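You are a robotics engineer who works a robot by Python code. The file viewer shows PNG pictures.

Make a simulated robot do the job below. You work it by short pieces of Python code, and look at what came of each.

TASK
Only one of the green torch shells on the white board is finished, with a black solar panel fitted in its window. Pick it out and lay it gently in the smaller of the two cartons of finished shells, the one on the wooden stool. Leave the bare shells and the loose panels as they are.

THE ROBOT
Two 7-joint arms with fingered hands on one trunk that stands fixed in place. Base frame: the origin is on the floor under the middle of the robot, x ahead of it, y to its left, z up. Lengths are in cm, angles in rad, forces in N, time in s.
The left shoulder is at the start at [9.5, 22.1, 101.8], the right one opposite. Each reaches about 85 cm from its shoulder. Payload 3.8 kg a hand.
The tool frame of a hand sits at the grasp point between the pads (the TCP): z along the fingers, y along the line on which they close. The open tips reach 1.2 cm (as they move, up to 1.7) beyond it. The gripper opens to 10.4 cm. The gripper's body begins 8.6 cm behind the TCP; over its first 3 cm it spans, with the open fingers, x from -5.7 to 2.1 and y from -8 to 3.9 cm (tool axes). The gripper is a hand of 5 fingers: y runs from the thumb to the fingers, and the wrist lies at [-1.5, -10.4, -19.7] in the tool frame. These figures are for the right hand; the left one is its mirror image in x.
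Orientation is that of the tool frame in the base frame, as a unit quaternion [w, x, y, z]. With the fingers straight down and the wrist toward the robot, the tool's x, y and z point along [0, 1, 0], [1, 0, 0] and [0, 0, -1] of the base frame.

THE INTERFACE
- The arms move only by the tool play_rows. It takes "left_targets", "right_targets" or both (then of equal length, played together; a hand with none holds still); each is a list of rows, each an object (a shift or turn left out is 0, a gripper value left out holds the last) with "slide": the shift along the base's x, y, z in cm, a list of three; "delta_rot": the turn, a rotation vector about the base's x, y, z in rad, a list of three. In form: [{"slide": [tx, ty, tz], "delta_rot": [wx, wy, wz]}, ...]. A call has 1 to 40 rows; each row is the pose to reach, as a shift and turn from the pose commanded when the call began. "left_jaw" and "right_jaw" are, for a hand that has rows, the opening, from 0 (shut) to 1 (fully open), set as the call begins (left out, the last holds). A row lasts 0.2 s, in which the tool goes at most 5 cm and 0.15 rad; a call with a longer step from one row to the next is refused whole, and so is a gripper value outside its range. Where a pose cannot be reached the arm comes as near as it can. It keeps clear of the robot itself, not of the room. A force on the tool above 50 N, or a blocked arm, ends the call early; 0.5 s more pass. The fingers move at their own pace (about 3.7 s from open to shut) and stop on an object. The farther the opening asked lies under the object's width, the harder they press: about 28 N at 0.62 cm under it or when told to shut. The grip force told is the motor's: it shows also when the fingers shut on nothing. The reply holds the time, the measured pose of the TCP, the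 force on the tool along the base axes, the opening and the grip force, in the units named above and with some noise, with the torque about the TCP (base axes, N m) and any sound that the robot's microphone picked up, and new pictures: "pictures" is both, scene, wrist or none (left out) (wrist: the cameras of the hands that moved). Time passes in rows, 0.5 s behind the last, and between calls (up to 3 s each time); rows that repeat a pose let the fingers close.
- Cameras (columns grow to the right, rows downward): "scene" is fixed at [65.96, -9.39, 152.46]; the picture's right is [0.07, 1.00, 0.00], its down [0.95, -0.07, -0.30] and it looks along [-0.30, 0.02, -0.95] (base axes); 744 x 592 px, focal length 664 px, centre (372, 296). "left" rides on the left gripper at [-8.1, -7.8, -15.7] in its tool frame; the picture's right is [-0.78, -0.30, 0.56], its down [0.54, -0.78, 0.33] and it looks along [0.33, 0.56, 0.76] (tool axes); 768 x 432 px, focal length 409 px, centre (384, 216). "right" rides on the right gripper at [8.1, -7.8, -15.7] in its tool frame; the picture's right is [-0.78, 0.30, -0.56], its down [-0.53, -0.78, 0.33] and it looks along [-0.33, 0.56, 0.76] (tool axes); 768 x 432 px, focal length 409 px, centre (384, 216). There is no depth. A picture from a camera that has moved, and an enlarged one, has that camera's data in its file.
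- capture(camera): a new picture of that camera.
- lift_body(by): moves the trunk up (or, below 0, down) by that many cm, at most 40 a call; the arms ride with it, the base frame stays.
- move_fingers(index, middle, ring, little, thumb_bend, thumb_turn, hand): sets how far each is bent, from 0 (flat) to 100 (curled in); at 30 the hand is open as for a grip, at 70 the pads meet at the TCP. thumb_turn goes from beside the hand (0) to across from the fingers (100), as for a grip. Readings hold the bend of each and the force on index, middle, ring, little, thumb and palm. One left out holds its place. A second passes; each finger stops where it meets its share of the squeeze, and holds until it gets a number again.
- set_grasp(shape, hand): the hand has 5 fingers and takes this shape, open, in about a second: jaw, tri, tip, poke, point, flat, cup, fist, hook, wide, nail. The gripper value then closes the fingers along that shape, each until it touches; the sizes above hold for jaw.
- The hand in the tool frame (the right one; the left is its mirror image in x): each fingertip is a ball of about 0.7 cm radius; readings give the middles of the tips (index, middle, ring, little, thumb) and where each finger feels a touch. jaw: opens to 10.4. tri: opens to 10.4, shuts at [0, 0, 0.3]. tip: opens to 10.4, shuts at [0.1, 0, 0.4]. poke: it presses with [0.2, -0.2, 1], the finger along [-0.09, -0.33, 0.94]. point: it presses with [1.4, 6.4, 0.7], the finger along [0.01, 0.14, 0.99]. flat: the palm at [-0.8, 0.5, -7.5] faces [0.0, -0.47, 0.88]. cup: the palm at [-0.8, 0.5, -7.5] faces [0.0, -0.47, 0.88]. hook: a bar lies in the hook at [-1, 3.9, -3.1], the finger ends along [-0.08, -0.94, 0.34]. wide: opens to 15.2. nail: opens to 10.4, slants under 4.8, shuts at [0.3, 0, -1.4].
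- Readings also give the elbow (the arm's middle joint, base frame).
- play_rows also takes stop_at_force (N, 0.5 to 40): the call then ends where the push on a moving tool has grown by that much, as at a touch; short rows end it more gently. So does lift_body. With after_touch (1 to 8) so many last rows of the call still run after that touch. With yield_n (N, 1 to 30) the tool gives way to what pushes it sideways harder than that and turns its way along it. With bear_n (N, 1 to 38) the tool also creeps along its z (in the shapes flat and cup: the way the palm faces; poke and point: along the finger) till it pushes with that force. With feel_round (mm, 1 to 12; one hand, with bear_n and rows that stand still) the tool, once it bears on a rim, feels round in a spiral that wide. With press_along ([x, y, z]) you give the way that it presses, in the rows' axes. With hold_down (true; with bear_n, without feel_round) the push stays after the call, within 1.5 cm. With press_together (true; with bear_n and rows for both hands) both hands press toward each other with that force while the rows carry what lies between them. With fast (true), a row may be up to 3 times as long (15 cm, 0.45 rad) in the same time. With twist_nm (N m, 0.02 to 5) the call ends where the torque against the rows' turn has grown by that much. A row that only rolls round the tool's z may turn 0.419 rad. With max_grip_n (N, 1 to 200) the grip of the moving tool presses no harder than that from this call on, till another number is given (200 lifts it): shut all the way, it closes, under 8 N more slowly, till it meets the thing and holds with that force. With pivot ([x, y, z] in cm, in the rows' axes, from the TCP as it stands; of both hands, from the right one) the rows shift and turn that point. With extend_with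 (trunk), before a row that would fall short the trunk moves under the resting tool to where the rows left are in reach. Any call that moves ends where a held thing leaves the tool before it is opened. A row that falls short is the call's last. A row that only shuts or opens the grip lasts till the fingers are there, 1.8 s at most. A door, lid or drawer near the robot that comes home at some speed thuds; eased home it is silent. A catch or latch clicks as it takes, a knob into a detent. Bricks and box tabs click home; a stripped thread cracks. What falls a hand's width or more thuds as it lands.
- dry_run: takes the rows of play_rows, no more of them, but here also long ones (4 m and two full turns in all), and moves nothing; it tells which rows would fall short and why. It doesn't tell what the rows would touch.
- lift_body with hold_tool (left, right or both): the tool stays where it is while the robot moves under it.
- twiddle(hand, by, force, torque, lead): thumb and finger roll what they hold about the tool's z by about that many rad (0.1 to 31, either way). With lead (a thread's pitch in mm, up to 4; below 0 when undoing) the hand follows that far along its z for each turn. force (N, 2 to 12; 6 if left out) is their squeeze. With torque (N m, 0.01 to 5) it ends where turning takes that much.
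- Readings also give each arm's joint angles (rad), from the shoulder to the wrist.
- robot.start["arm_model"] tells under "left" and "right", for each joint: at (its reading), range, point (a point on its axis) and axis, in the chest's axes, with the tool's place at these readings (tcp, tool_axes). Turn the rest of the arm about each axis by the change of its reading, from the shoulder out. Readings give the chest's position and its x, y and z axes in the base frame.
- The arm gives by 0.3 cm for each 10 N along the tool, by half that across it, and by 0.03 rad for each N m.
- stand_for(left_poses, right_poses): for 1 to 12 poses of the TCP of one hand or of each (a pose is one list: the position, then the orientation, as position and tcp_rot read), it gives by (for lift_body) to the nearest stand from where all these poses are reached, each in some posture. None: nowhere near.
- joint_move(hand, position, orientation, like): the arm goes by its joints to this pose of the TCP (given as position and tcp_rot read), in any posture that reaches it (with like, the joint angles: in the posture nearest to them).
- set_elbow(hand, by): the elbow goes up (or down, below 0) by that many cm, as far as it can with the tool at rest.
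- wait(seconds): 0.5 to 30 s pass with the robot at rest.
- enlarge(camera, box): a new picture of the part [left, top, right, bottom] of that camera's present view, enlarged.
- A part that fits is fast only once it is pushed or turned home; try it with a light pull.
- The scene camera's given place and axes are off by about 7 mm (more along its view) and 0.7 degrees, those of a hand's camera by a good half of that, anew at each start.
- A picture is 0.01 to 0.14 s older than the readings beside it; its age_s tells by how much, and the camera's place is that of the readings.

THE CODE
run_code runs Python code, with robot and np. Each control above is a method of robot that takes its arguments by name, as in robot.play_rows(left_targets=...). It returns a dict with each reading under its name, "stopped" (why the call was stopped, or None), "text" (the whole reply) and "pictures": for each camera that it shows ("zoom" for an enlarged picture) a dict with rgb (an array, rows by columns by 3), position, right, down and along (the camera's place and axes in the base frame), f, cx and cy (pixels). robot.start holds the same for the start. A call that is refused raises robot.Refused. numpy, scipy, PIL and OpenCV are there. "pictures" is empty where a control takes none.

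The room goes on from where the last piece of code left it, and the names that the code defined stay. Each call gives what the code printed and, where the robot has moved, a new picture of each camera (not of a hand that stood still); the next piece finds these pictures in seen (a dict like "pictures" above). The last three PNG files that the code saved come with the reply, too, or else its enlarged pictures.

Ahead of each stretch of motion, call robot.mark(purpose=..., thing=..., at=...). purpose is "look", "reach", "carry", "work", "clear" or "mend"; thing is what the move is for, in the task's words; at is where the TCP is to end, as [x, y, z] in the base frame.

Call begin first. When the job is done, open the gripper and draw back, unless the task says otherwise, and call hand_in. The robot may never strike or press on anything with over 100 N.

Request:
begin()

```text
The code runs in /workdir/runs/start0.
time: 0.0
left_position: [51.5, 15.88, 91.3]
left_tcp_rot: [-0.001, 0.706, 0.708, 0.0]
left_wrist_force: [0.4, -0.2, -0.7]
left_wrist_torque: [-0.01, -0.04, 0.04]
left_opening: 10.36
left_grasp_force: 0.1
left_shape: jaw
left_bend: [30.0, 30.0, 30.0, 30.0, 30.0, 97.0]
left_finger forces: [0.0, 0.0, 0.0, 0.1, 0.1, 0.0]
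left_fingertips: [[-0.6, 5.79, 0.26], [1.08, 5.93, 0.32], [2.78, 6.05, -0.03], [4.36, 5.68, -1.83], [-0.06, -5.85, 0.23]]
left_joint angles: [1.203, 0.667, -0.517, 2.215, 0.775, -1.976, 0.836]
left_elbow: [29.84, 39.19, 88.83]
right_position: [49.76, -33.17, 88.54]
right_tcp_rot: [0.0, 0.707, 0.707, 0.001]
right_wrist_force: [-1.2, 0.5, 0.9]
right_wrist_torque: [-0.02, 0.02, -0.02]
right_opening: 10.37
right_grasp_force: 0.1
right_shape: jaw
right_bend: [30.0, 30.0, 30.0, 30.0, 30.0, 97.0]
right_finger forces: [0.0, 0.1, 0.0, 0.0, 0.1, 0.0]
right_fingertips: [[0.6, 5.81, 0.34], [-1.11, 5.86, 0.41], [-2.8, 5.92, 0.04], [-4.37, 5.65, -1.9], [-0.03, -5.93, 0.2]]
right_joint angles: [0.625, 1.801, -0.195, 2.225, 1.419, -1.021, 0.714]
right_elbow: [10.45, -50.52, 108.47]
trunk travel left (down, up): [-11.4, 34.3]
chest position: [5.72, -0.09, 103.1]
chest axes: [[0.9535, 0.0, -0.3013], [0.0, 1.0, 0.0], [0.3013, 0.0, 0.9535]]
at 0 s; pictures: scene, right, left
```

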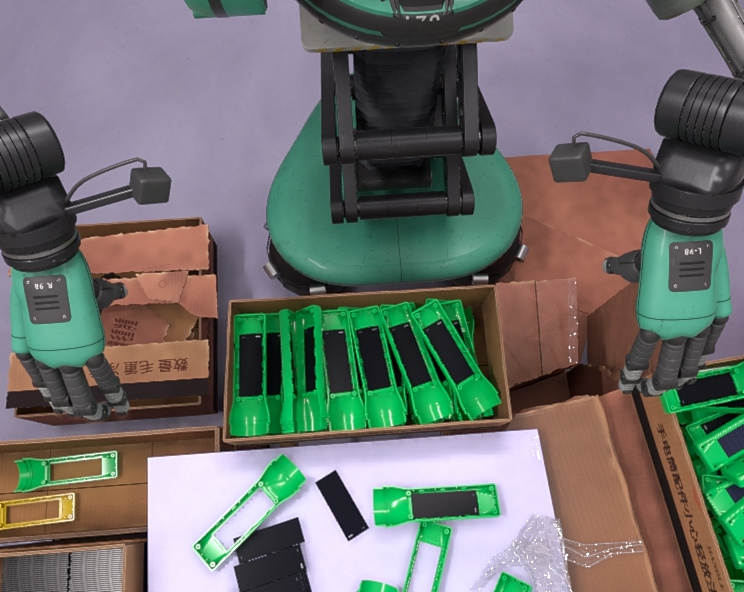

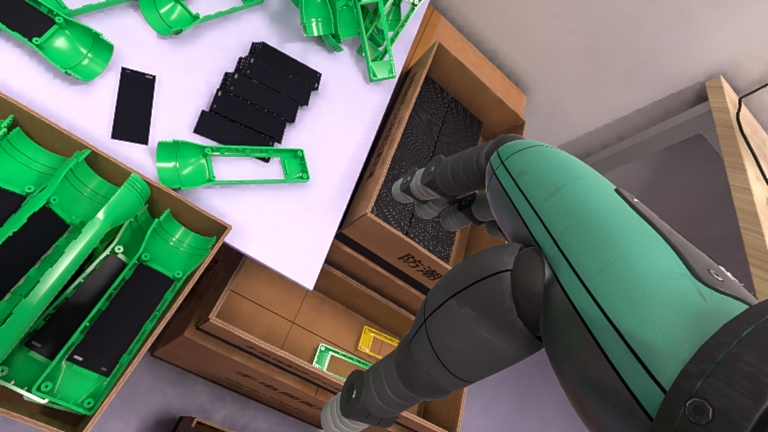

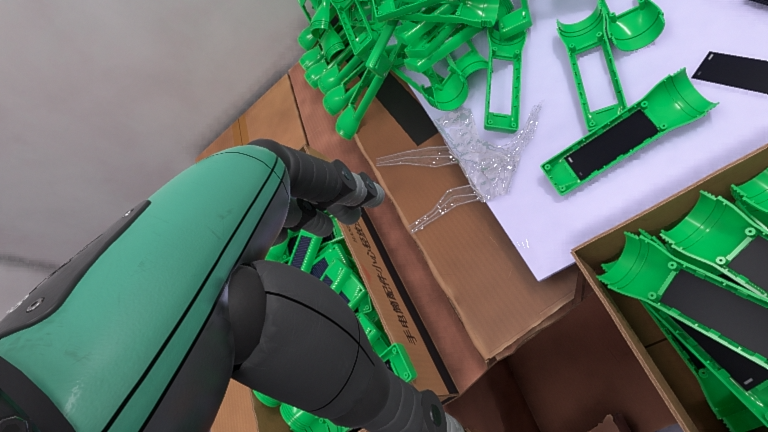

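```python
from PIL import Image
import json
print(robot.start.keys())
for k,v in robot.start['pictures'].items():
    print(k,{a:b for a,b in v.items() if a!='rgb'})
S0=robot.start['pictures']
z1=robot.enlarge(camera='scene',box=[340,440,560,592])
z2=robot.enlarge(camera='scene',box=[210,260,530,470])
z3=robot.enlarge(camera='left',box=[510,40,750,220])
print(z1.keys(), z1['pictures'].keys())
print({a:b for a,b in z1['pictures']['zoom'].items() if a!='rgb'}, z1['pictures']['zoom']['rgb'].shape)
print(robot.start['arm_model'])
```

```text
dict_keys(['stopped', 'text', 'time', 'left_position', 'left_tcp_rot', 'left_wrist_force', 'left_wrist_torque', 'left_opening', 'left_grasp_force', 'left_shape', 'left_bend', 'left_finger forces', 'left_fingertips', 'left_joint angles', 'left_elbow', 'right_position', 'right_tcp_rot', 'right_wrist_force', 'right_wrist_torque', 'right_opening', 'right_grasp_force', 'right_shape', 'right_bend', 'right_finger forces', 'right_fingertips', 'right_joint angles', 'right_elbow', 'trunk travel left (down, up)', 'chest position', 'chest axes', 'pictures', 'arm_model'])
scene {'position': array([ 65.96,  -9.39, 152.46]), 'right': array([0.0741, 0.9973, 0.    ]), 'down': array([ 0.9523, -0.0708, -0.2968]), 'along': array([-0.296 ,  0.022 , -0.9549]), 'f': 663.8, 'cx': 372.0, 'cy': 296.0, 'age_s': 0.038}
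right {'position': array([ 41.89, -25.2 , 104.27]), 'right': array([ 0.2963, -0.7755,  0.5575]), 'down': array([-0.7763, -0.5355, -0.3324]), 'along': array([ 0.5563, -0.3343, -0.7607]), 'f': 409.2, 'cx': 384.0, 'cy': 216.0, 'age_s': 0.037}
left {'position': array([ 43.83,   7.74, 107.2 ]), 'right': array([-0.2961, -0.7767, -0.556 ]), 'down': array([-0.7775,  0.534 , -0.332 ]), 'along': array([ 0.5547,  0.3341, -0.762 ]), 'f': 409.2, 'cx': 384.0, 'cy': 216.0, 'age_s': 0.028}
dict_keys(['stopped', 'text', '3.38 times; it has an f, cx and cy of its own', 'pictures']) dict_keys(['zoom'])
{'position': array([ 65.96,  -9.39, 152.46]), 'right': array([0.0741, 0.9973, 0.    ]), 'down': array([ 0.9523, -0.0708, -0.2968]), 'along': array([-0.296 ,  0.022 , -0.9549]), 'f': 2244.9, 'cx': 108.2, 'cy': -409.0, 'age_s': 0.038} (592, 744, 3)
{'left': {'at': [1.20201, 0.66602, -0.51679, 2.21447, 0.77475, -1.97554, 0.83619], 'range': [[-1.15192, 2.96706], [-0.40143, 2.56563], [-2.56563, 2.56563], [0.03491, 2.51327], [-2.86234, 2.86234], [-2.00713, 2.00713], [-3.00197, 3.00197]], 'point': [[3.96, 15.21, 0.02], [3.96, 22.11, 0.02], [10.39, 27.53, -2.46], [27.15, 39.01, -6.18], [30.35, 32.63, 2.06], [31.2, 17.43, 18.36], [35.67, 17.43, 15.17]], 'axis': [[0.0, -1.0, 0.0], [0.3602, 0.0, 0.9329], [-0.7335, -0.6179, 0.2832], [0.3232, -0.6836, -0.6544], [-0.038, 0.6815, -0.7308], [-0.4306, -0.6711, -0.6035], [-0.8139, -0.0002, 0.581]], 'slides': [False, False, False, False, False, False, False], 'tcp': [47.08, 15.93, 2.69], 'tool_axes': [[-0.0008, 1.0, -0.0007], [0.9538, 0.001, 0.3004], [0.3004, -0.0005, -0.9538]]}, 'right': {'at': [0.62535, 1.80048, -0.19513, 2.22547, 1.41895, -1.02084, 0.71314], 'range': [[-1.15192, 2.96706], [-0.40143, 2.56563], [-2.56563, 2.56563], [0.03491, 2.51327], [-2.86234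, 2.86234], [-2.00713, 2.00713], [-3.00197, 3.00197]], 'point': [[3.96, -15.2, 0.02], [3.96, -22.11, 0.02], [2.79, -30.64, 1.64], [2.75, -50.67, 6.65], [12.46, -47.18, 10.18], [30.3, -34.74, 15.13], [34.78, -34.74, 11.93]], 'axis': [[0.0, -1.0, 0.0], [-0.8106, 0.0, -0.5856], [-0.1333, -0.9737, 0.1845], [-0.4022, 0.2233, 0.8879], [0.7997, 0.5579, 0.222], [0.3798, -0.7563, 0.5327], [0.8145, 0.0003, -0.5802]], 'slides': [False, False, False, False, False, False, False], 'tcp': [46.2, -33.23, -0.54], 'tool_axes': [[-0.0003, 1.0, 0.0001], [0.9535, 0.0002, 0.3013], [0.3013, 0.0002, -0.9535]]}}
at 0 s; pictures: 002_zoom.png, 003_zoom.png, 004_zoom.png
```

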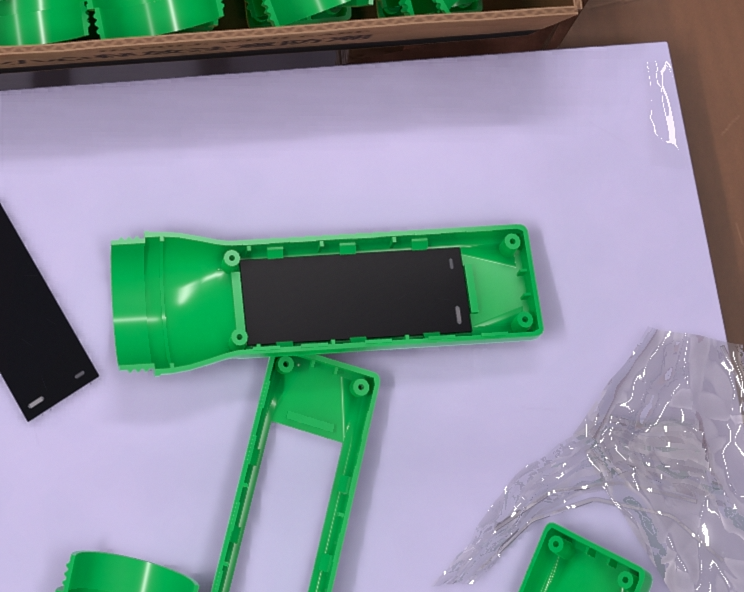

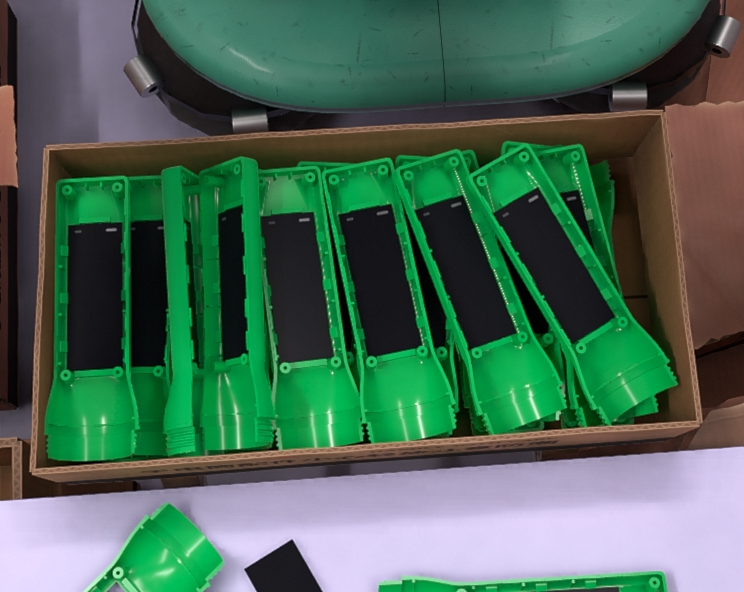

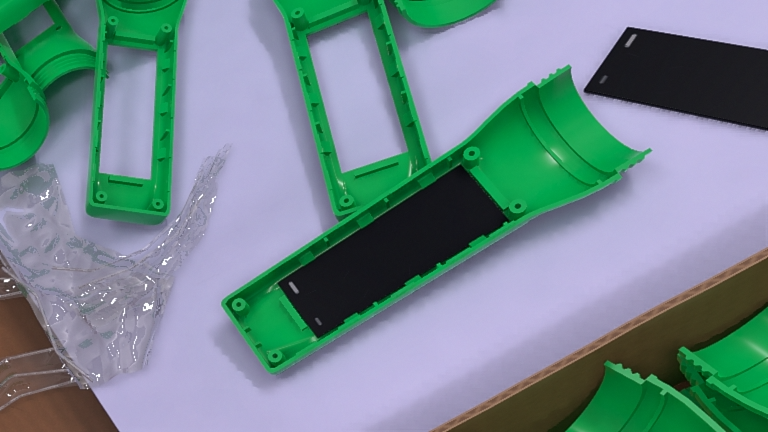

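```python
Z1=z1['pictures']['zoom'];Z2=z2['pictures']['zoom'];Z3=z3['pictures']['zoom']
def ray(c,u,v):
    d=np.array(c['along'])+np.array(c['right'])*(u-c['cx'])/c['f']+np.array(c['down'])*(v-c['cy'])/c['f']
    return np.array(c['position']),d/np.linalg.norm(d)
def tri(*obs):
    A=np.zeros((3,3));b=np.zeros(3);rs=[]
    for c,u,v in obs:
        o,d=ray(c,u,v);M=np.eye(3)-np.outer(d,d);A+=M;b+=M@o;rs.append((o,M))
    p=np.linalg.solve(A,b)
    return p.round(2),[round(float(np.linalg.norm(M@(p-o))),2) for o,M in rs]
def onz(c,u,v,z):
    o,d=ray(c,u,v);return (o+d*(z-o[2])/d[2]).round(2)
def proj(c,p):
    q=np.array(p)-c['position'];w=q@c['along']
    return np.array([c['cx']+c['f']*(q@c['right'])/w,c['cy']+c['f']*(q@c['down'])/w])
print('boss tail near',tri((Z1,512,241),(Z3,275,357)))
print('boss tail far',tri((Z1,525,320),(Z3,239,304)))
print('boss head near',tri((Z1,232,258),(Z3,518,206)))
print('boss head far',tri((Z1,239,338),(Z3,471,153)))
print('head corner near',tri((Z1,111,240),(Z3,651,150)))
print('head corner far',tri((Z1,118,368),(Z3,569,66)))
print('bare boss',tri((Z1,361,387),(Z3,346,202)))
print('panel corner',tri((Z1,98,376),(Z3,585,91)),tri((Z1,28,420),(Z3,629,27)))
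z4=robot.enlarge(camera='right',box=[0,80,256,432])
z5=robot.enlarge(camera='left',box=[540,130,768,432])
z6=robot.enlarge(camera='right',box=[0,0,320,200])
Z4=z4['pictures']['zoom'];Z5=z5['pictures']['zoom'];Z6=z6['pictures']['zoom']
```

```text
boss tail near (array([65.32,  6.03, 63.08]), [0.12, 0.12])
boss tail far (array([68.18,  5.99, 63.93]), [0.14, 0.14])
boss head near (array([65.09, -4.81, 64.03]), [0.2, 0.2])
boss head far (array([67.96, -4.82, 64.72]), [0.17, 0.17])
head corner near (array([64.09, -9.3 , 64.25]), [0.19, 0.19])
head corner far (array([68.66, -9.37, 65.21]), [0.16, 0.16])
bare boss (array([70.1 , -0.33, 63.26]), [0.14, 0.14])
panel corner (array([ 68.95, -10.18,  62.29]), [0.22, 0.22]) (array([ 70.3 , -12.92,  62.54]), [0.22, 0.22])
at 0 s; pictures: 005_zoom.png, 006_zoom.png, 007_zoom.png
```

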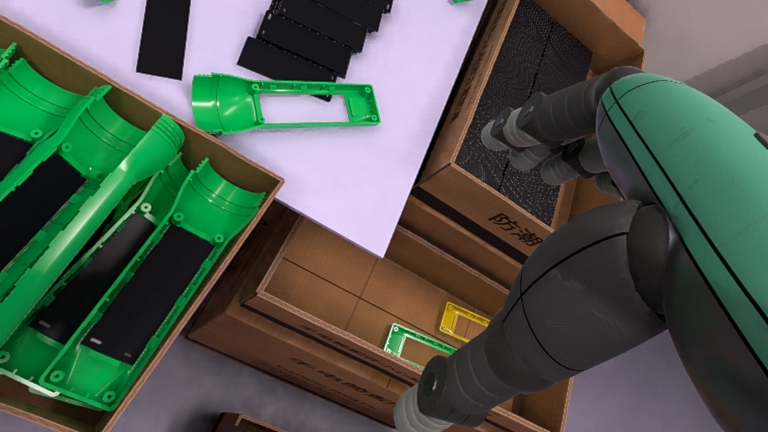

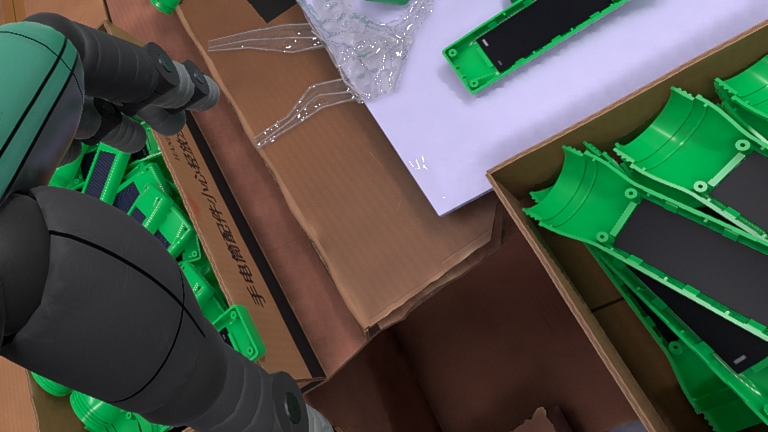

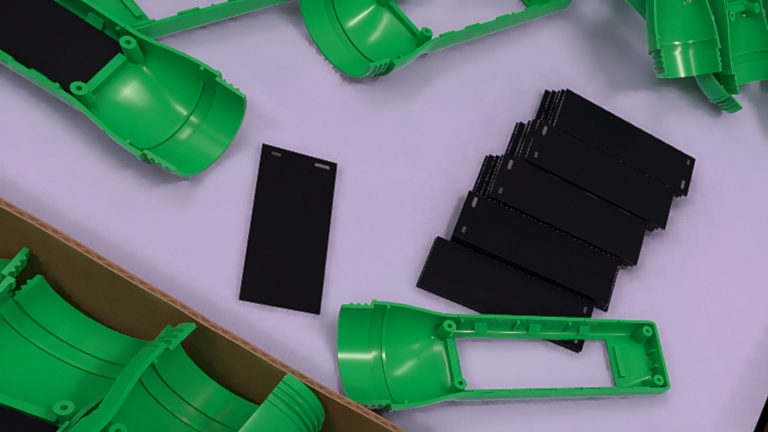

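```python
from scipy.optimize import least_squares
from scipy.spatial.transform import Rotation as Rot
sc=S0['scene']
pts={
'bt_n':[('s',Z1,512,241),('l',Z3,275,357)],
'bt_f':[('s',Z1,525,320),('l',Z3,239,304)],
'bh_n':[('s',Z1,232,258),('l',Z3,518,206),('r',Z6,79,89)],
'bh_f':[('s',Z1,239,338),('l',Z3,471,153),('r',Z6,129,43)],
'bare':[('s',Z1,361,387),('l',Z3,346,202)],
'p1':[('s',Z1,98,376),('l',Z3,585,91),('r',Z6,262,144)],
'p2':[('s',Z1,28,420),('l',Z3,629,27),('r',Z6,337,164)],
'p3':[('s',Z2,292,540),('r',Z6,240,299)],
'p4':[('s',Z2,245,568),('r',Z6,320,314)],
'board_nl':[('s',Z1,667,42),('l',Z5,440,215)],
'board_nr':[('s',sc,148,457.5),('r',Z4,384,257)],
'cart_fl':[('s',Z2,700,427),('l',Z5,487,174)],
'cart_fr':[('s',Z2,30,472),('r',Z4,283,180)],
}
def adj(c,p):
    R=Rot.from_rotvec(p[3:]).as_matrix()
    d=dict(c);d['position']=c['position']+p[:3]
    for k in('right','down','along'): d[k]=R@c[k]
    return d
def BA(pts,cams):
    names=list(pts)
    X0=np.array([tri(*[o[1:] for o in pts[n]])[0] for n in names])
    nc=len(cams)
    def res(x):
        P={k:x[6*i:6*i+6] for i,k in enumerate(cams)};X=x[6*nc:].reshape(-1,3);r=[]
        for n,p in zip(names,X):
            for k,c,u,v in pts[n]:
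                r+=list((proj(adj(c,P[k]),p)-[u,v])/(1.5 if c['f']>700 else 0.8))
        for k in cams:
            s=(0.5,0.008) if k=='s' else (0.27,0.0045)
            r+=list(P[k][:3]/s[0])+list(P[k][3:]/s[1])
        return np.array(r)
    o=least_squares(res,np.r_[np.zeros(6*nc),X0.ravel()])
    P={k:o.x[6*i:6*i+6] for i,k in enumerate(cams)}
    return P,dict(zip(names,o.x[6*nc:].reshape(-1,3))),o
P,X,o=BA(pts,['s','l','r'])
print(o.cost,{k:v.round(3) for k,v in P.items()})
for k,v in X.items():print(k,v.round(2))
z7=robot.enlarge(camera='scene',box=[370,275,520,440])
z8=robot.enlarge(camera='scene',box=[220,285,380,450])
z9=robot.enlarge(camera='left',box=[560,160,768,432])
```

```text
4.287661592606313 {'s': array([-0.131,  0.02 ,  0.017, -0.002,  0.   , -0.001]), 'l': array([ 0.177,  0.016, -0.122,  0.   , -0.001,  0.001]), 'r': array([-0.139, -0.022,  0.117,  0.001,  0.002,  0.001])}
bt_n [65.25  5.96 63.46]
bt_f [68.1   5.92 64.28]
bh_n [65.06 -4.82 64.25]
bh_f [67.92 -4.83 64.92]
bare [70.03 -0.36 63.54]
p1 [ 68.9  -10.14  62.58]
p2 [ 70.27 -12.91  62.71]
p3 [ 61.43 -14.02  62.6 ]
p4 [ 62.78 -16.77  62.73]
board_nl [58.15 13.26 62.07]
board_nr [ 58.04 -38.35  63.35]
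cart_fl [57.36  8.72 67.5 ]
cart_fr [ 57.16 -27.29  68.8 ]
at 0 s; pictures: 008_zoom.png, 009_zoom.png, 010_zoom.png
```

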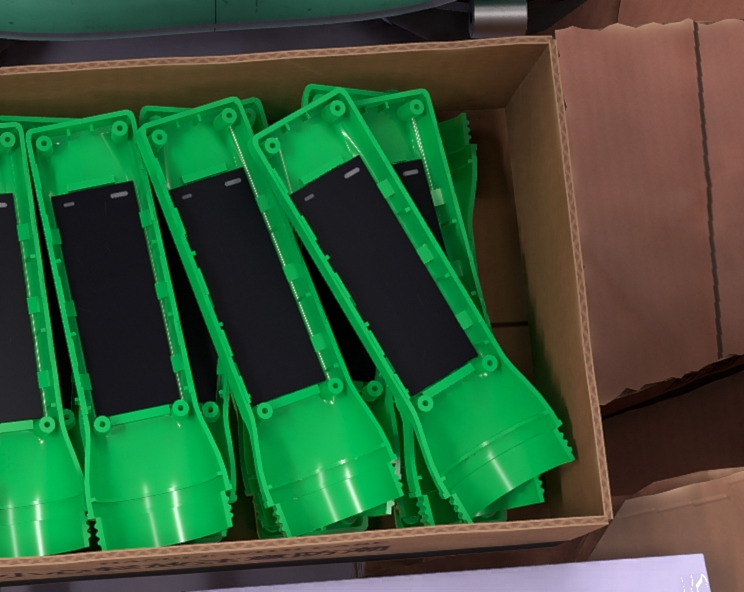

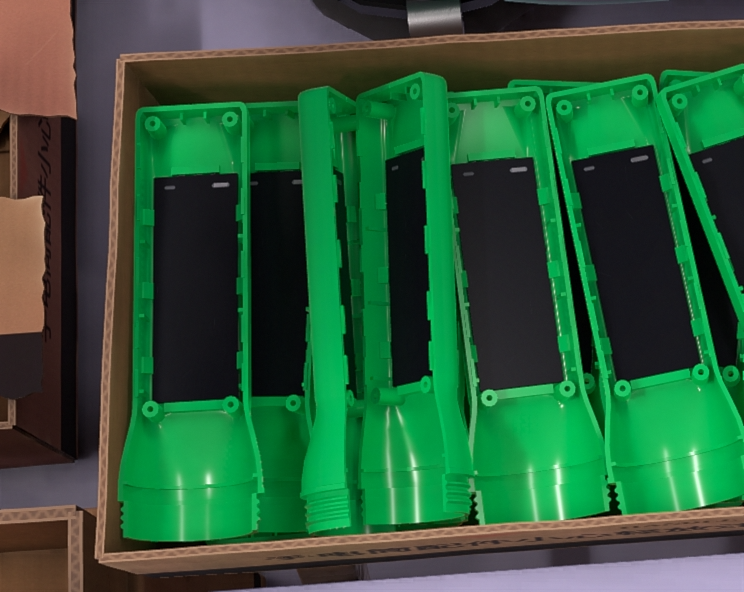

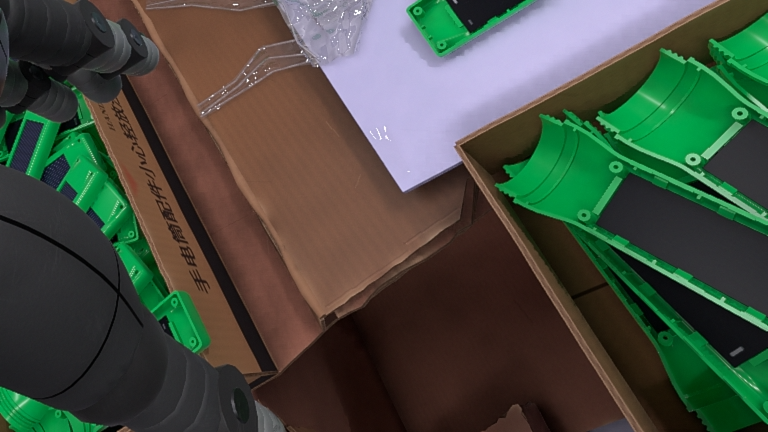

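```python
Z7=z7['pictures']['zoom'];Z8=z8['pictures']['zoom'];Z9=z9['pictures']['zoom']
pts.update({
'A_h1':[('s',Z7,489,363),('l',Z9,584,215)],
'A_h2':[('s',Z7,426,403),('l',Z9,616,167)],
'B_h1':[('s',Z7,336,386),('l',Z9,693,160)],
'B_h2':[('s',Z7,264,411),('l',Z9,739,114)],
'G_h1':[('s',Z8,150,409),('r',Z4,218,238)],
'G_h2':[('s',Z8,231,404),('r',Z4,179,216)],
'G_t1':[('s',Z8,153,123),('r',Z4,109,397)],
'G_t2':[('s',Z8,230,119),('r',Z4,57,377)],
})
def BA(pts,cams,levels):
    names=list(pts)
    X0=np.array([tri(*[o[1:] for o in pts[n]])[0] for n in names])
    nc=len(cams)
    def res(x):
        P={k:x[6*i:6*i+6] for i,k in enumerate(cams)};X=x[6*nc:].reshape(-1,3);r=[]
        for n,p in zip(names,X):
            for k,c,u,v in pts[n]:
                r+=list((proj(adj(c,P[k]),p)-[u,v])/(1.5 if c['f']>700 else 0.8))
        for k in cams:
            s=(0.5,0.008) if k=='s' else (0.27,0.0045)
            r+=list(P[k][:3]/s[0])+list(P[k][3:]/s[1])
        for L in levels:
            zz=np.array([X[names.index(n)][2] for n in L]);r+=list((zz-zz.mean())/0.1)
        return np.array(r)
    o=least_squares(res,np.r_[np.zeros(6*nc),X0.ravel()])
    P={k:o.x[6*i:6*i+6] for i,k in enumerate(cams)}
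    return P,dict(zip(names,o.x[6*nc:].reshape(-1,3))),o
lev=[['board_nl','board_nr'],['p1','p2','p3','p4'],['cart_fl','cart_fr']]
P,X,o=BA(pts,['s','l','r'],lev)
print(o.cost,{k:v.round(3) for k,v in P.items()})
for k,v in X.items():print(k,v.round(2))
za=robot.enlarge(camera='right',box=[0,90,240,225])
zb=robot.enlarge(camera='right',box=[0,270,288,432])
zc=robot.enlarge(camera='left',box=[530,90,690,200])
```

```text
9.66586431117997 {'s': array([-0.027,  0.131,  0.027, -0.001,  0.   ,  0.005]), 'l': array([ 0.311, -0.032, -0.245,  0.003, -0.001,  0.003]), 'r': array([-0.303, -0.006,  0.237,  0.005,  0.001, -0.002])}
bt_n [65.22  6.1  63.62]
bt_f [68.07  6.08 64.42]
bh_n [65.11 -4.64 64.25]
bh_f [67.97 -4.65 64.91]
bare [70.04 -0.16 63.6 ]
p1 [68.98 -9.95 62.5 ]
p2 [ 70.39 -12.73  62.54]
p3 [ 61.49 -13.86  62.48]
p4 [ 62.87 -16.61  62.5 ]
board_nl [58.11 13.31 62.45]
board_nr [ 58.23 -38.54  62.47]
cart_fl [57.3   8.79 67.99]
cart_fr [ 57.33 -27.27  68.1 ]
A_h1 [51.23  5.46 66.94]
A_h2 [52.57  2.93 67.38]
B_h1 [51.53 -0.12 66.23]
B_h2 [52.39 -2.83 66.86]
G_h1 [ 51.94 -25.74  66.44]
G_h2 [ 52.   -22.84  66.59]
G_t1 [ 41.17 -25.62  66.18]
G_t2 [ 41.19 -22.73  66.12]
at 0 s; pictures: 011_zoom.png, 012_zoom.png, 013_zoom.png
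```

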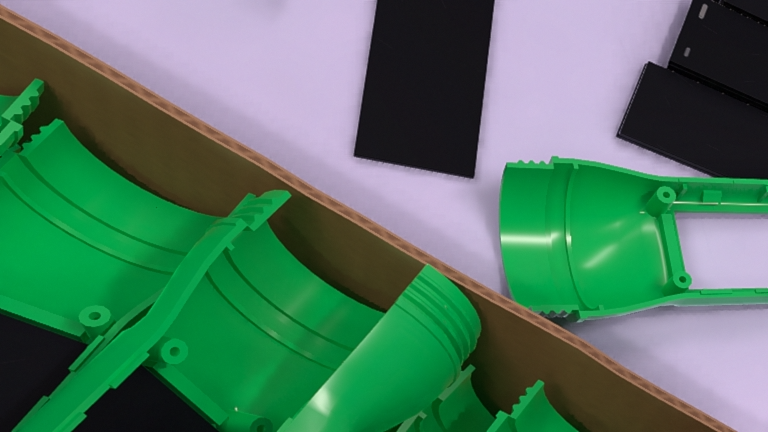

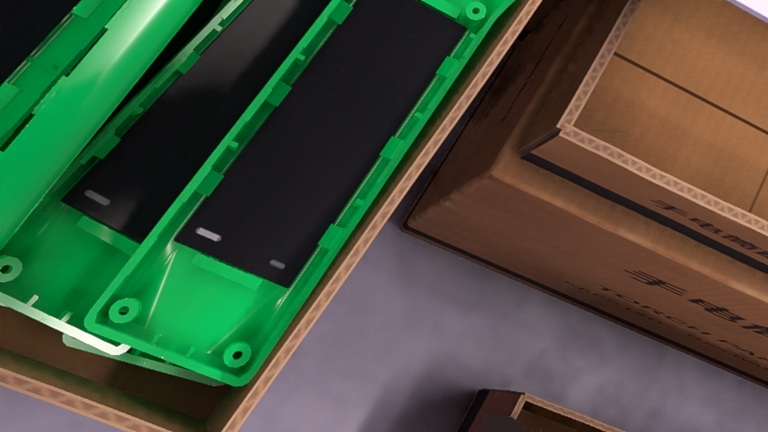

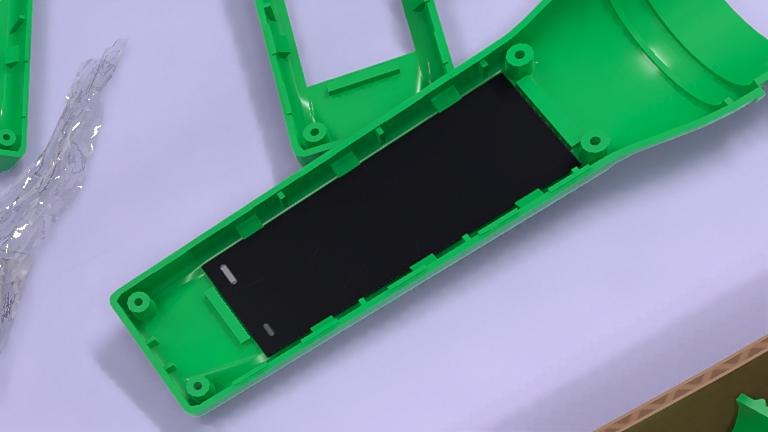

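```python
Za=za['pictures']['zoom'];Zb=zb['pictures']['zoom'];Zc=zc['pictures']['zoom']
s=lambda c:adj(c,P['s']); l=lambda c:adj(c,P['l']); r_=lambda c:adj(c,P['r'])
print('tail corners',tri((s(Z1),526,227),(l(Zc),192,414)),tri((s(Z1),541,336),(l(Zc),110,298)))
print('bosses',tri((s(Z1),512,241),(l(Zc),198,386)),tri((s(Z1),525,320),(l(Zc),138,301)),tri((s(Z1),232,258),(l(Zc),595,141)),tri((s(Z1),239,338),(l(Zc),519,55)))
print('head corners',tri((s(Z1),111,240),(l(Z3),651,150)),tri((s(Z1),118,368),(l(Z3),569,66)))
print('bare corner',onz(s(Z1),380,378,63.6),onz(s(Z1),333,590,64),onz(s(Z1),272,358,63.6))
print('carton',[onz(s(Z2),u,v,68.05) for u,v in[(46,146),(665,110),(700,427),(30,472)]])
print('D boss',tri((s(Z8),489,398),(r_(Za),94,318)),'E boss',tri((s(Z8),426,384),(r_(Za),174,351)))
print('D head corner',tri((s(Z8),479,521),(r_(Za),58,121)))
for n,L in {'D':[(489,398),(567,390),(453,111),(528,104)],'C':[(622,387),(701,373),(564,108),(640,92)]}.items():
    print(n,[onz(s(Z8),u,v,66.3) for u,v in L])
def quat(R):
    q=Rot.from_matrix(R).as_quat();return [q[3],q[0],q[1],q[2]]
def qR(q): return Rot.from_quat([q[1],q[2],q[3],q[0]]).as_matrix()
R0=np.array([[0,1,0],[1,0,0],[0,0,-1.]]).T
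Rg=Rot.from_rotvec([-np.radians(3),0,0]).as_matrix()@Rot.from_rotvec([0,-np.radians(12),0]).as_matrix()@R0
print(Rg.T.round(3))
Rp=Rot.from_rotvec([0,0,np.pi/2]).as_matrix()@R0
p0=np.array(robot.start['right_position']);Rs=qR(robot.start['right_tcp_rot'])
def row(p,R,p0,R0_): return {'slide':[float(a) for a in np.array(p)-p0],'delta_rot':[float(a) for a in Rot.from_matrix(R@R0_.T).as_rotvec()]}
rows=[row(p,R,p0,Rs) for p,R in[([64,-3,74],Rg),([65.6,3,69],Rg),([66.5,3,64.6],Rg),([66,2,70],Rg),([63,0,73],Rg),([44.5,-9,73],Rp),([44.5,-9,68],Rp),([44.5,-12,82],Rp)]]
print(robot.dry_run(right_targets=rows)['text'])
zd=robot.enlarge(camera='scene',box=[400,390,560,470])
ze=robot.enlarge(camera='scene',box=[520,330,744,592])
```

```text
tail corners (array([64.73,  6.67, 63.49]), [0.03, 0.03]) (array([68.68,  6.64, 64.34]), [0.02, 0.02])
bosses (array([65.22,  6.09, 63.71]), [0.02, 0.02]) (array([68.07,  6.09, 64.42]), [0.01, 0.01]) (array([65.1 , -4.63, 64.27]), [0.01, 0.01]) (array([67.96, -4.64, 64.89]), [0.0, 0.0])
head corners (array([64.15, -9.11, 64.39]), [0.01, 0.01]) (array([68.7 , -9.16, 65.34]), [0.03, 0.03])
bare corner [69.77  0.57 63.6 ] [76.85 -1.94 64.  ] [68.78 -3.4  63.6 ]
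carton [array([ 39.02, -26.45,  68.05]), array([39.31,  9.13, 68.05]), array([57.39,  8.78, 68.05]), array([ 57.28, -27.4 ,  68.05])]
D boss (array([ 52.42, -13.52,  66.68]), [0.01, 0.01]) E boss (array([ 52.07, -15.65,  68.46]), [0.02, 0.02])
D head corner (array([ 55.97, -12.65,  70.27]), [1.72, 1.72])
D [array([ 52.37, -13.55,  66.3 ]), array([ 52.27, -10.71,  66.3 ]), array([ 41.51, -14.34,  66.3 ]), array([ 41.43, -11.52,  66.3 ])]
C [array([52.3 , -8.71, 66.3 ]), array([51.99, -5.82, 66.3 ]), array([ 41.68, -10.18,  66.3 ]), array([41.25, -7.28, 66.3 ])]
[[ 0.     0.999 -0.052]
 [ 0.978  0.011  0.208]
 [ 0.208 -0.051 -0.977]]
every row is in reach
right fingertips at the last pose, as now bent (base frame): [[43.8, -6.3, 81.7], [45.5, -6.2, 81.6], [47.2, -6.2, 82.0], [48.7, -6.4, 83.9], [44.4, -18.0, 81.8]]
at 0 s; pictures: scene, 015_zoom.png, 016_zoom.png
```

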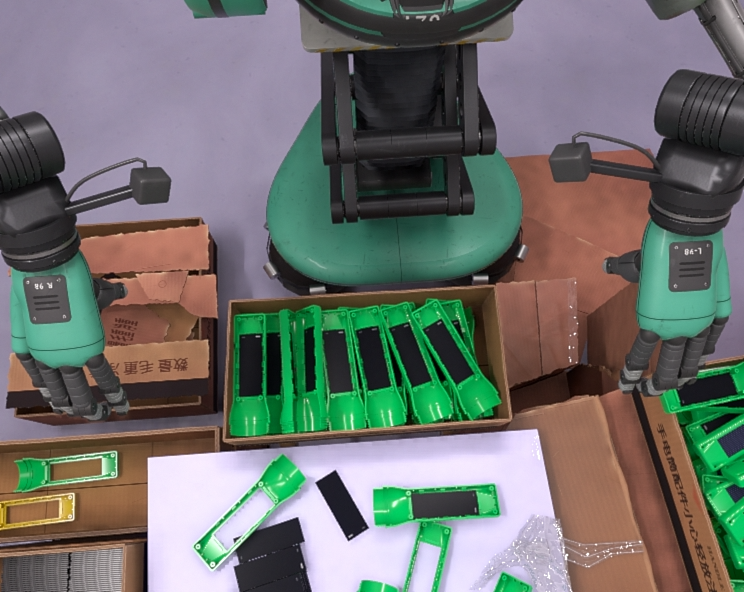

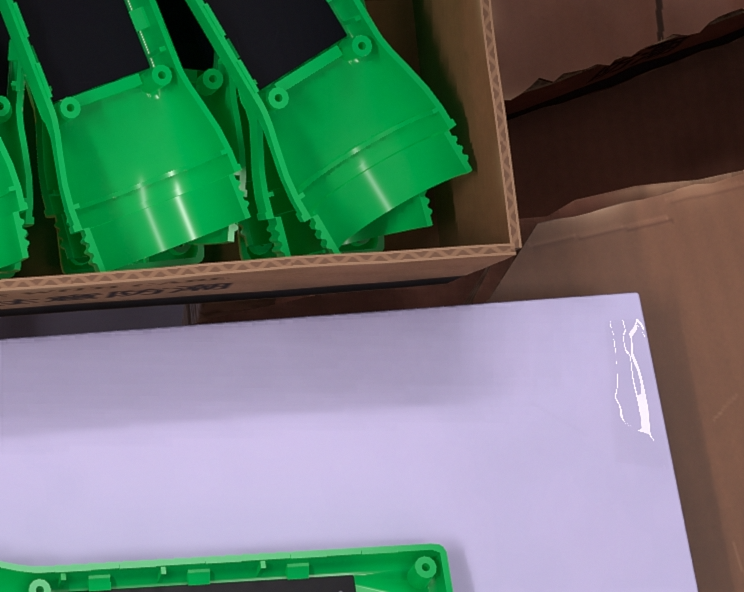

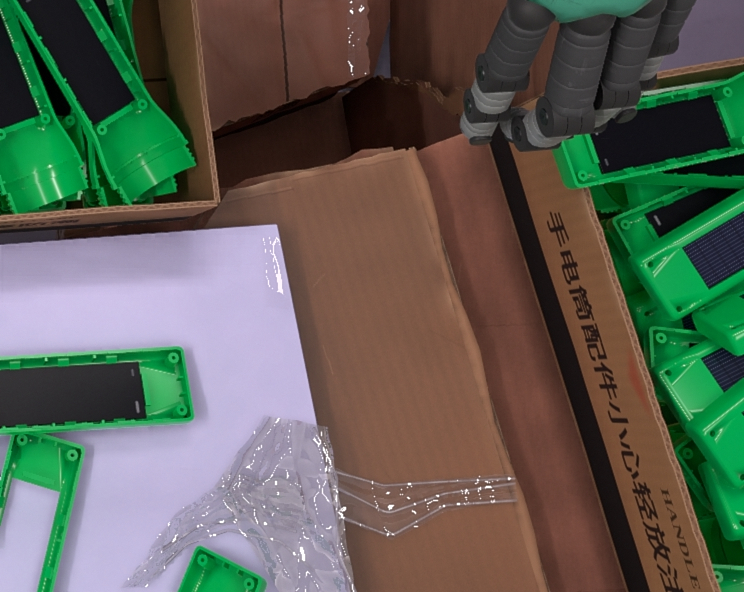

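```python
from scipy.spatial.transform import Slerp
from math import comb
cmd={'p':p0.copy(),'R':Rs.copy()}
def ease(t): return t*t*(3-2*t)
def bez(ctrl,t):
    n=len(ctrl)-1
    return sum(comb(n,i)*(1-t)**(n-i)*t**i*np.array(c,float) for i,c in enumerate(ctrl))
def path(ctrl,R1,n,r0=0,r1=1):
    ctrl=[cmd['p']]+list(ctrl)
    T=np.linspace(0,1,400);Pp=np.array([bez(ctrl,t) for t in T]);L=np.r_[0,np.cumsum(np.linalg.norm(np.diff(Pp,axis=0),axis=1))]
    sl=Slerp([0,1],Rot.from_matrix([cmd['R'],R1]));out=[]
    for i in range(1,n+1):
        u=i/n;t=np.interp(ease(u)*L[-1],L,T)
        out.append((bez(ctrl,t),sl(ease(np.clip((u-r0)/(r1-r0),0,1))).as_matrix()))
    return out
def rows_of(ps): return [row(p,R,cmd['p'],cmd['R']) for p,R in ps]
def show(r):
    print('stopped',r['stopped'])
    print('\n'.join(x for x in r['text'].split('\n') if not x.startswith('left_')))
def play(ps,**kw):
    r=robot.play_rows(right_targets=rows_of(ps),**kw)
    if r['stopped']: cmd['p']=np.array(r['right_position']);cmd['R']=qR(r['right_tcp_rot'])
    else: cmd['p']=np.array(ps[-1][0]);cmd['R']=ps[-1][1]
    show(r);return r
pre=np.array([66.0,3.0,69.0])
robot.mark(purpose='reach',thing='finished green torch shell with the solar panel',at=[66.6,3.0,64.4])
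r=robot.set_grasp(shape='tri',hand='right');show(r)
ps=path([[60,-12,80],[65,3,76],pre],Rg,16)
r1=play(ps,right_jaw=0.58,pictures='both')
```

```text
stopped None
time: 0.9
right_position: [49.76, -33.17, 88.55]
right_tcp_rot: [0.0, 0.707, 0.707, 0.001]
right_wrist_force: [0.3, -0.4, 0.2]
right_wrist_torque: [-0.02, -0.03, -0.03]
right_opening: 10.24
right_grasp_force: 0.1
right_shape: tri
right_bend: [31.0, 30.0, 92.0, 92.0, 30.0, 97.0]
right_finger forces: [0.0, 0.0, 0.0, 0.1, 0.0, 0.0]
right_fingertips: [[0.83, 5.81, 0.32], [-0.92, 5.9, 0.36], [-2.53, -0.81, -5.03], [-3.58, -1.0, -5.46], [-0.03, -5.93, 0.2]]
right_joint angles: [0.625, 1.801, -0.195, 2.225, 1.419, -1.021, 0.714]
right_elbow: [10.45, -50.52, 108.47]
trunk travel left (down, up): [-11.4, 34.3]
chest position: [5.72, -0.1, 103.11]
chest axes: [[0.9535, 0.0, -0.3012], [0.0, 1.0, 0.0], [0.3012, 0.0, 0.9535]]
stopped None
time: 4.9
right_position: [65.87, 3.04, 68.99]
right_tcp_rot: [0.092, 0.701, 0.705, 0.055]
right_wrist_force: [0.1, -1.3, 0.0]
right_wrist_torque: [-0.02, 0.0, 0.0]
right_opening: 5.98
right_grasp_force: 0.1
right_shape: tri
right_bend: [46.0, 47.0, 95.0, 97.0, 47.0, 100.0]
right_finger forces: [0.0, 0.0, 0.1, 0.0, 0.0, 0.0]
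right_fingertips: [[0.92, 3.83, 0.4], [-0.85, 3.63, 0.41], [-2.45, -0.73, -5.48], [-3.62, -0.75, -6.21], [0.0, -3.87, 0.29]]
right_joint angles: [1.187, 0.175, -1.134, 1.408, 0.086, -1.295, 1.07]
right_elbow: [32.93, -24.73, 84.27]
right joints allow a turn about the tool's z of: [1.222, -1.92]
trunk travel left (down, up): [-11.4, 34.3]
chest position: [5.73, -0.08, 103.09]
chest axes: [[0.9535, 0.0, -0.3015], [0.0, 1.0, -0.0001], [0.3015, 0.0001, 0.9535]]
at 5 s; pictures: scene, right
```

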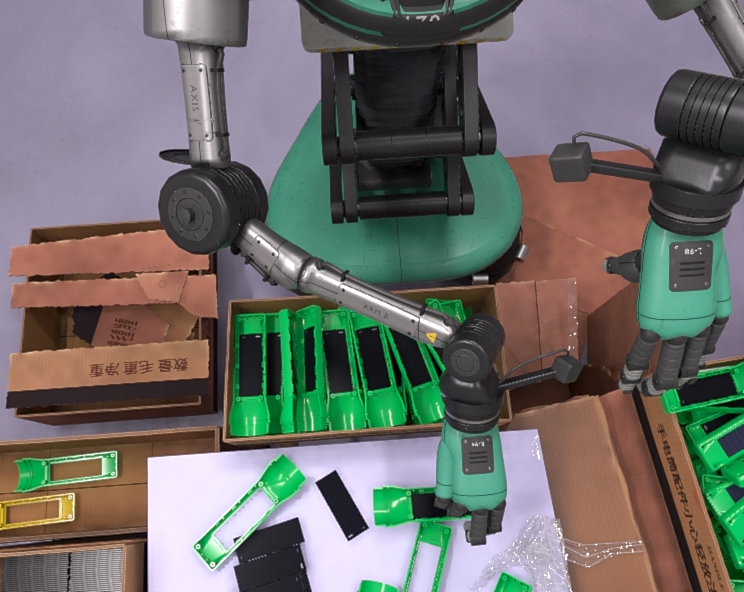

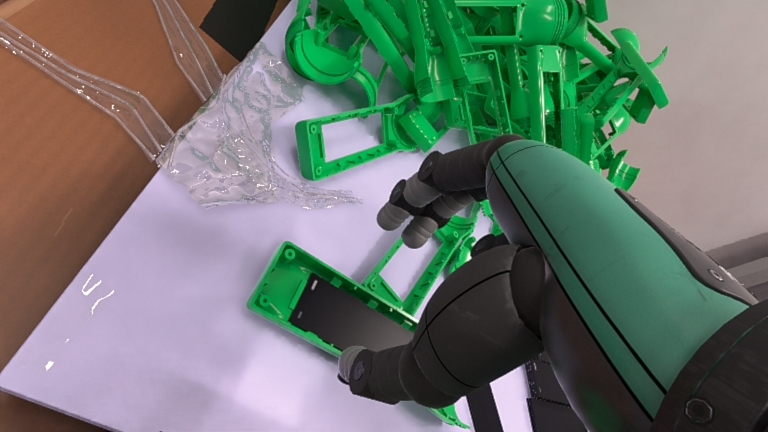

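```python
W1=seen['right'];SC1=seen['scene']
Zf=robot.enlarge(camera='right',box=[220,190,476,334])['pictures']['zoom']
Zg=robot.enlarge(camera='right',box=[0,320,160,410])['pictures']['zoom']
Zh=robot.enlarge(camera='right',box=[290,324,482,432])['pictures']['zoom']
for n in['bt_n','bt_f','bare']:print(n,proj(Zf,X[n]).round(1))
print(proj(Zg,X['board_nl']))
def tips(r): return np.array(r['right_position'])+np.array(r['right_fingertips'])@qR(r['right_tcp_rot']).T
T=tips(r1);print(T.round(2));print(proj(Zf,T[0]),proj(Zf,T[1]),proj(Zh,T[4]),proj(Zh,[64.15,-9.11,64.39]))
```

```text
bt_n [127.5 361.7]
bt_f [209. 215.]
bare [459.5 310.1]
[-71.91266055 380.20648584]
[[69.7   3.98 69.34]
 [69.51  2.21 69.38]
 [64.02  0.87 74.32]
 [63.85 -0.26 75.09]
 [62.14  2.98 67.91]]
[485.67805385  95.72053099] [559.57924427 157.99029584] [221.08342923 210.56415651] [727.24885633 461.44468752]
at 5 s; pictures: 021_zoom.png, 022_zoom.png, 023_zoom.png
```

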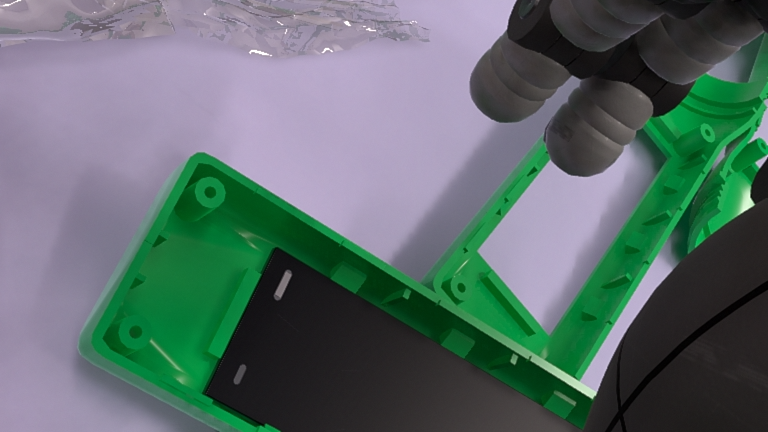

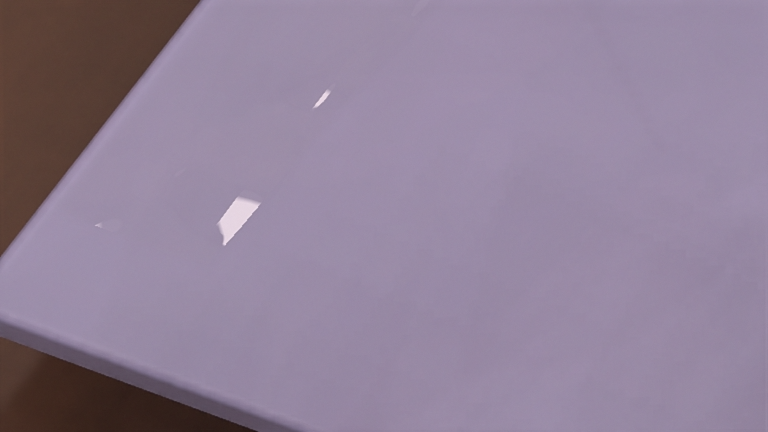

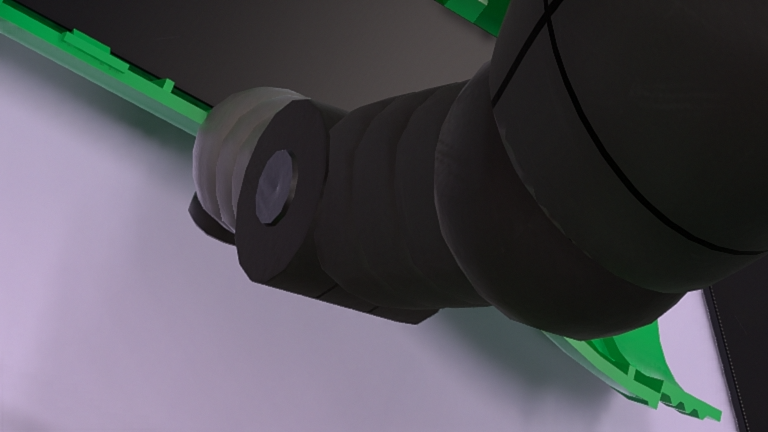

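```python
def adj(c,p):
    B=np.array([c['right'],c['down'],c['along']]).T
    B2=B@Rot.from_rotvec(p[3:]).as_matrix()
    d=dict(c);d['position']=c['position']+B@p[:3]
    d['right'],d['down'],d['along']=B2.T
    return d
def BA(pts,cams,levels,fixed):
    names=list(pts)
    X0=np.array([tri(*[o[1:] for o in pts[n]])[0] for n in names])
    nc=len(cams)
    def sg(c,p):
        d=np.linalg.norm(p-c['position']);return np.hypot(1.2 if c['f']>700 else 0.7,0.035*c['f']/d)
    def res(x):
        P={k:x[6*i:6*i+6] for i,k in enumerate(cams)};X=x[6*nc:].reshape(-1,3);r=[]
        for n,p,q in zip(names,X,X0):
            for k,c,u,v in pts[n]:
                r+=list((proj(adj(c,P[k]),p)-[u,v])/sg(c,q))
        for k,c,u,v,p,s_ in fixed: r+=list((proj(adj(c,P[k]),p)-[u,v])/s_)
        for k in cams:
            s=(0.5,0.008) if k=='s' else (0.27,0.0045)
            r+=list(P[k][:3]/s[0])+list(P[k][3:]/s[1])
        for L in levels:
            zz=np.array([X[names.index(n)][2] for n in L]);r+=list((zz-zz.mean())/0.1)
        return np.array(r)
    o=least_squares(res,np.r_[np.zeros(6*nc),X0.ravel()])
    P={k:o.x[6*i:6*i+6] for i,k in enumerate(cams)}
    sd=np.sqrt(np.diag(np.linalg.inv(o.jac.T@o.jac)))[6*nc:].reshape(-1,3)
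    return P,dict(zip(names,o.x[6*nc:].reshape(-1,3))),o,dict(zip(names,sd))
pts['bt_n']=[('s',Z1,512,241),('l',Zc,198,386),('r',Zf,134,332)]
pts['bt_f']=[('s',Z1,525,320),('l',Zc,138,301),('r',Zf,210,192)]
pts['bare']=[('s',Z1,361,387),('l',Zc,315,131),('r',Zf,461,288)]
pts['hc_n']=[('s',Z1,111,240),('l',Z3,651,150),('r',Zh,721,416)]
pts['pad_n']=[('s',Z1,451,264),('l',Zc,268,329),('r',Zf,239,374)]
pts['pad_f']=[('s',Z1,458,315),('l',Zc,228,273),('r',Zf,283,285)]
pts['board_nl']=[('s',Z1,667,42),('l',Z5,440,215),('r',Zg,-34,303)]
fixed=[('r',Zf,505,88,T[0],5),('r',Zf,580,142,T[1],5)]
P,X,o,sd=BA(pts,['s','l','r'],lev,fixed)
print(o.cost,{k:v.round(3) for k,v in P.items()})
for k,v in X.items():print(k,v.round(2),sd[k].round(2))
print(proj(r_(Zf),T[0]),proj(r_(Zf),T[1]),proj(r_(Zh),T[4]))
print('tail corners',tri((s(Z1),526,227),(l(Zc),192,414),(r_(Zf),92,345)),tri((s(Z1),541,336),(l(Zc),110,298),(r_(Zf),198,153)))
```

```text
14.839406938870486 {'s': array([ 0.228, -0.105, -0.168, -0.001,  0.001, -0.004]), 'l': array([-0.163, -0.047,  0.535, -0.003, -0.006,  0.002]), 'r': array([-0.272,  0.21 , -0.373,  0.001, -0.002,  0.007])}
bt_n [65.39  6.5  63.44] [0.15 0.1  0.17]
bt_f [68.24  6.49 64.14] [0.16 0.1  0.16]
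bh_n [65.25 -4.29 63.93] [0.15 0.11 0.17]
bh_f [68.13 -4.3  64.59] [0.15 0.11 0.17]
bare [70.21  0.17 63.41] [0.15 0.11 0.15]
p1 [69.13 -9.63 62.15] [0.15 0.12 0.17]
p2 [ 70.55 -12.43  62.19] [0.15 0.12 0.17]
p3 [ 61.59 -13.55  62.11] [0.15 0.12 0.18]
p4 [ 62.97 -16.32  62.13] [0.15 0.12 0.18]
board_nl [58.25 13.82 62.06] [0.15 0.1  0.24]
board_nr [ 58.26 -38.36  62.07] [0.17 0.15 0.24]
cart_fl [57.44  9.22 67.67] [0.15 0.1  0.21]
cart_fr [ 57.36 -27.05  67.76] [0.15 0.12 0.21]
A_h1 [51.31  5.87 66.69] [0.14 0.1  0.26]
A_h2 [52.65  3.33 67.12] [0.14 0.1  0.24]
B_h1 [51.6   0.26 65.96] [0.14 0.11 0.24]
B_h2 [52.47 -2.46 66.6 ] [0.14 0.11 0.23]
G_h1 [ 51.95 -25.49  66.03] [0.14 0.12 0.24]
G_h2 [ 52.02 -22.57  66.19] [0.14 0.12 0.23]
G_t1 [ 41.11 -25.34  65.73] [0.15 0.11 0.35]
G_t2 [ 41.14 -22.44  65.69] [0.15 0.11 0.32]
hc_n [64.31 -8.77 64.09] [0.14 0.12 0.15]
pad_n [66.05  4.16 62.83] [0.15 0.1  0.17]
pad_f [67.91  4.13 63.32] [0.15 0.1  0.16]
[504.19851746  84.09663762] [576.94739251 145.09865974] [257.84810409 179.11199493]
tail corners (array([64.87,  7.06, 63.29]), [0.06, 0.05, 0.04]) (array([68.84,  7.02, 64.13]), [0.02, 0.04, 0.03])
at 5 s; pictures: none, as the robot has not moved
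```

```python
g=np.array([66.86,3.2,63.9])
robot.mark(purpose='reach',thing='finished green torch shell with the solar panel',at=list(map(float,g)))
n=14;ps=[]
for i in range(1,n+1):
    u=i/n;t=1-(1-u)**1.6
    ps.append((cmd['p']+(g-cmd['p'])*t,Rg))
r2=play(ps,right_jaw=0.54,stop_at_force=3,pictures='both')
print(tips(r2).round(2))
Zi=robot.enlarge(camera='right',box=[270,190,530,400])['pictures']['zoom']
Zj=robot.enlarge(camera='scene',box=[400,470,520,566])['pictures']['zoom']
Zk=robot.enlarge(camera='left',box=[510,40,750,220])['pictures']['zoom']
```

```text
stopped None
time: 7.9
right_position: [66.83, 3.11, 64.11]
right_tcp_rot: [0.092, 0.701, 0.705, 0.055]
right_wrist_force: [-0.5, -0.2, 1.1]
right_wrist_torque: [0.01, 0.05, -0.01]
right_opening: 5.68
right_grasp_force: 0.0
right_shape: tri
right_bend: [48.0, 48.0, 95.0, 96.0, 48.0, 100.0]
right_finger forces: [0.0, 0.1, 0.1, 0.0, 0.7, 0.1]
right_fingertips: [[0.89, 3.49, 0.41], [-0.89, 3.59, 0.37], [-2.44, -0.66, -5.58], [-3.6, -0.85, -6.14], [-0.05, -3.68, 0.38]]
right_touch: [-, -, -, -, [0.3, -4.02, 1.22]]
right_joint angles: [1.143, 0.133, -1.157, 1.264, 0.026, -1.168, 1.107]
right_elbow: [32.27, -23.24, 82.99]
right joints allow a turn about the tool's z of: [1.047, -1.745]
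trunk travel left (down, up): [-11.4, 34.3]
chest position: [5.71, -0.09, 103.1]
chest axes: [[0.9536, 0.0, -0.3012], [0.0, 1.0, 0.0], [0.3012, 0.0, 0.9536]]
[[70.33  4.02 64.38]
 [70.42  2.24 64.54]
 [65.03  0.95 69.55]
 [64.73 -0.18 70.12]
 [63.31  3.   62.98]]
at 8 s; pictures: scene, right, 025_zoom.png, 026_zoom.png, 027_zoom.png
```

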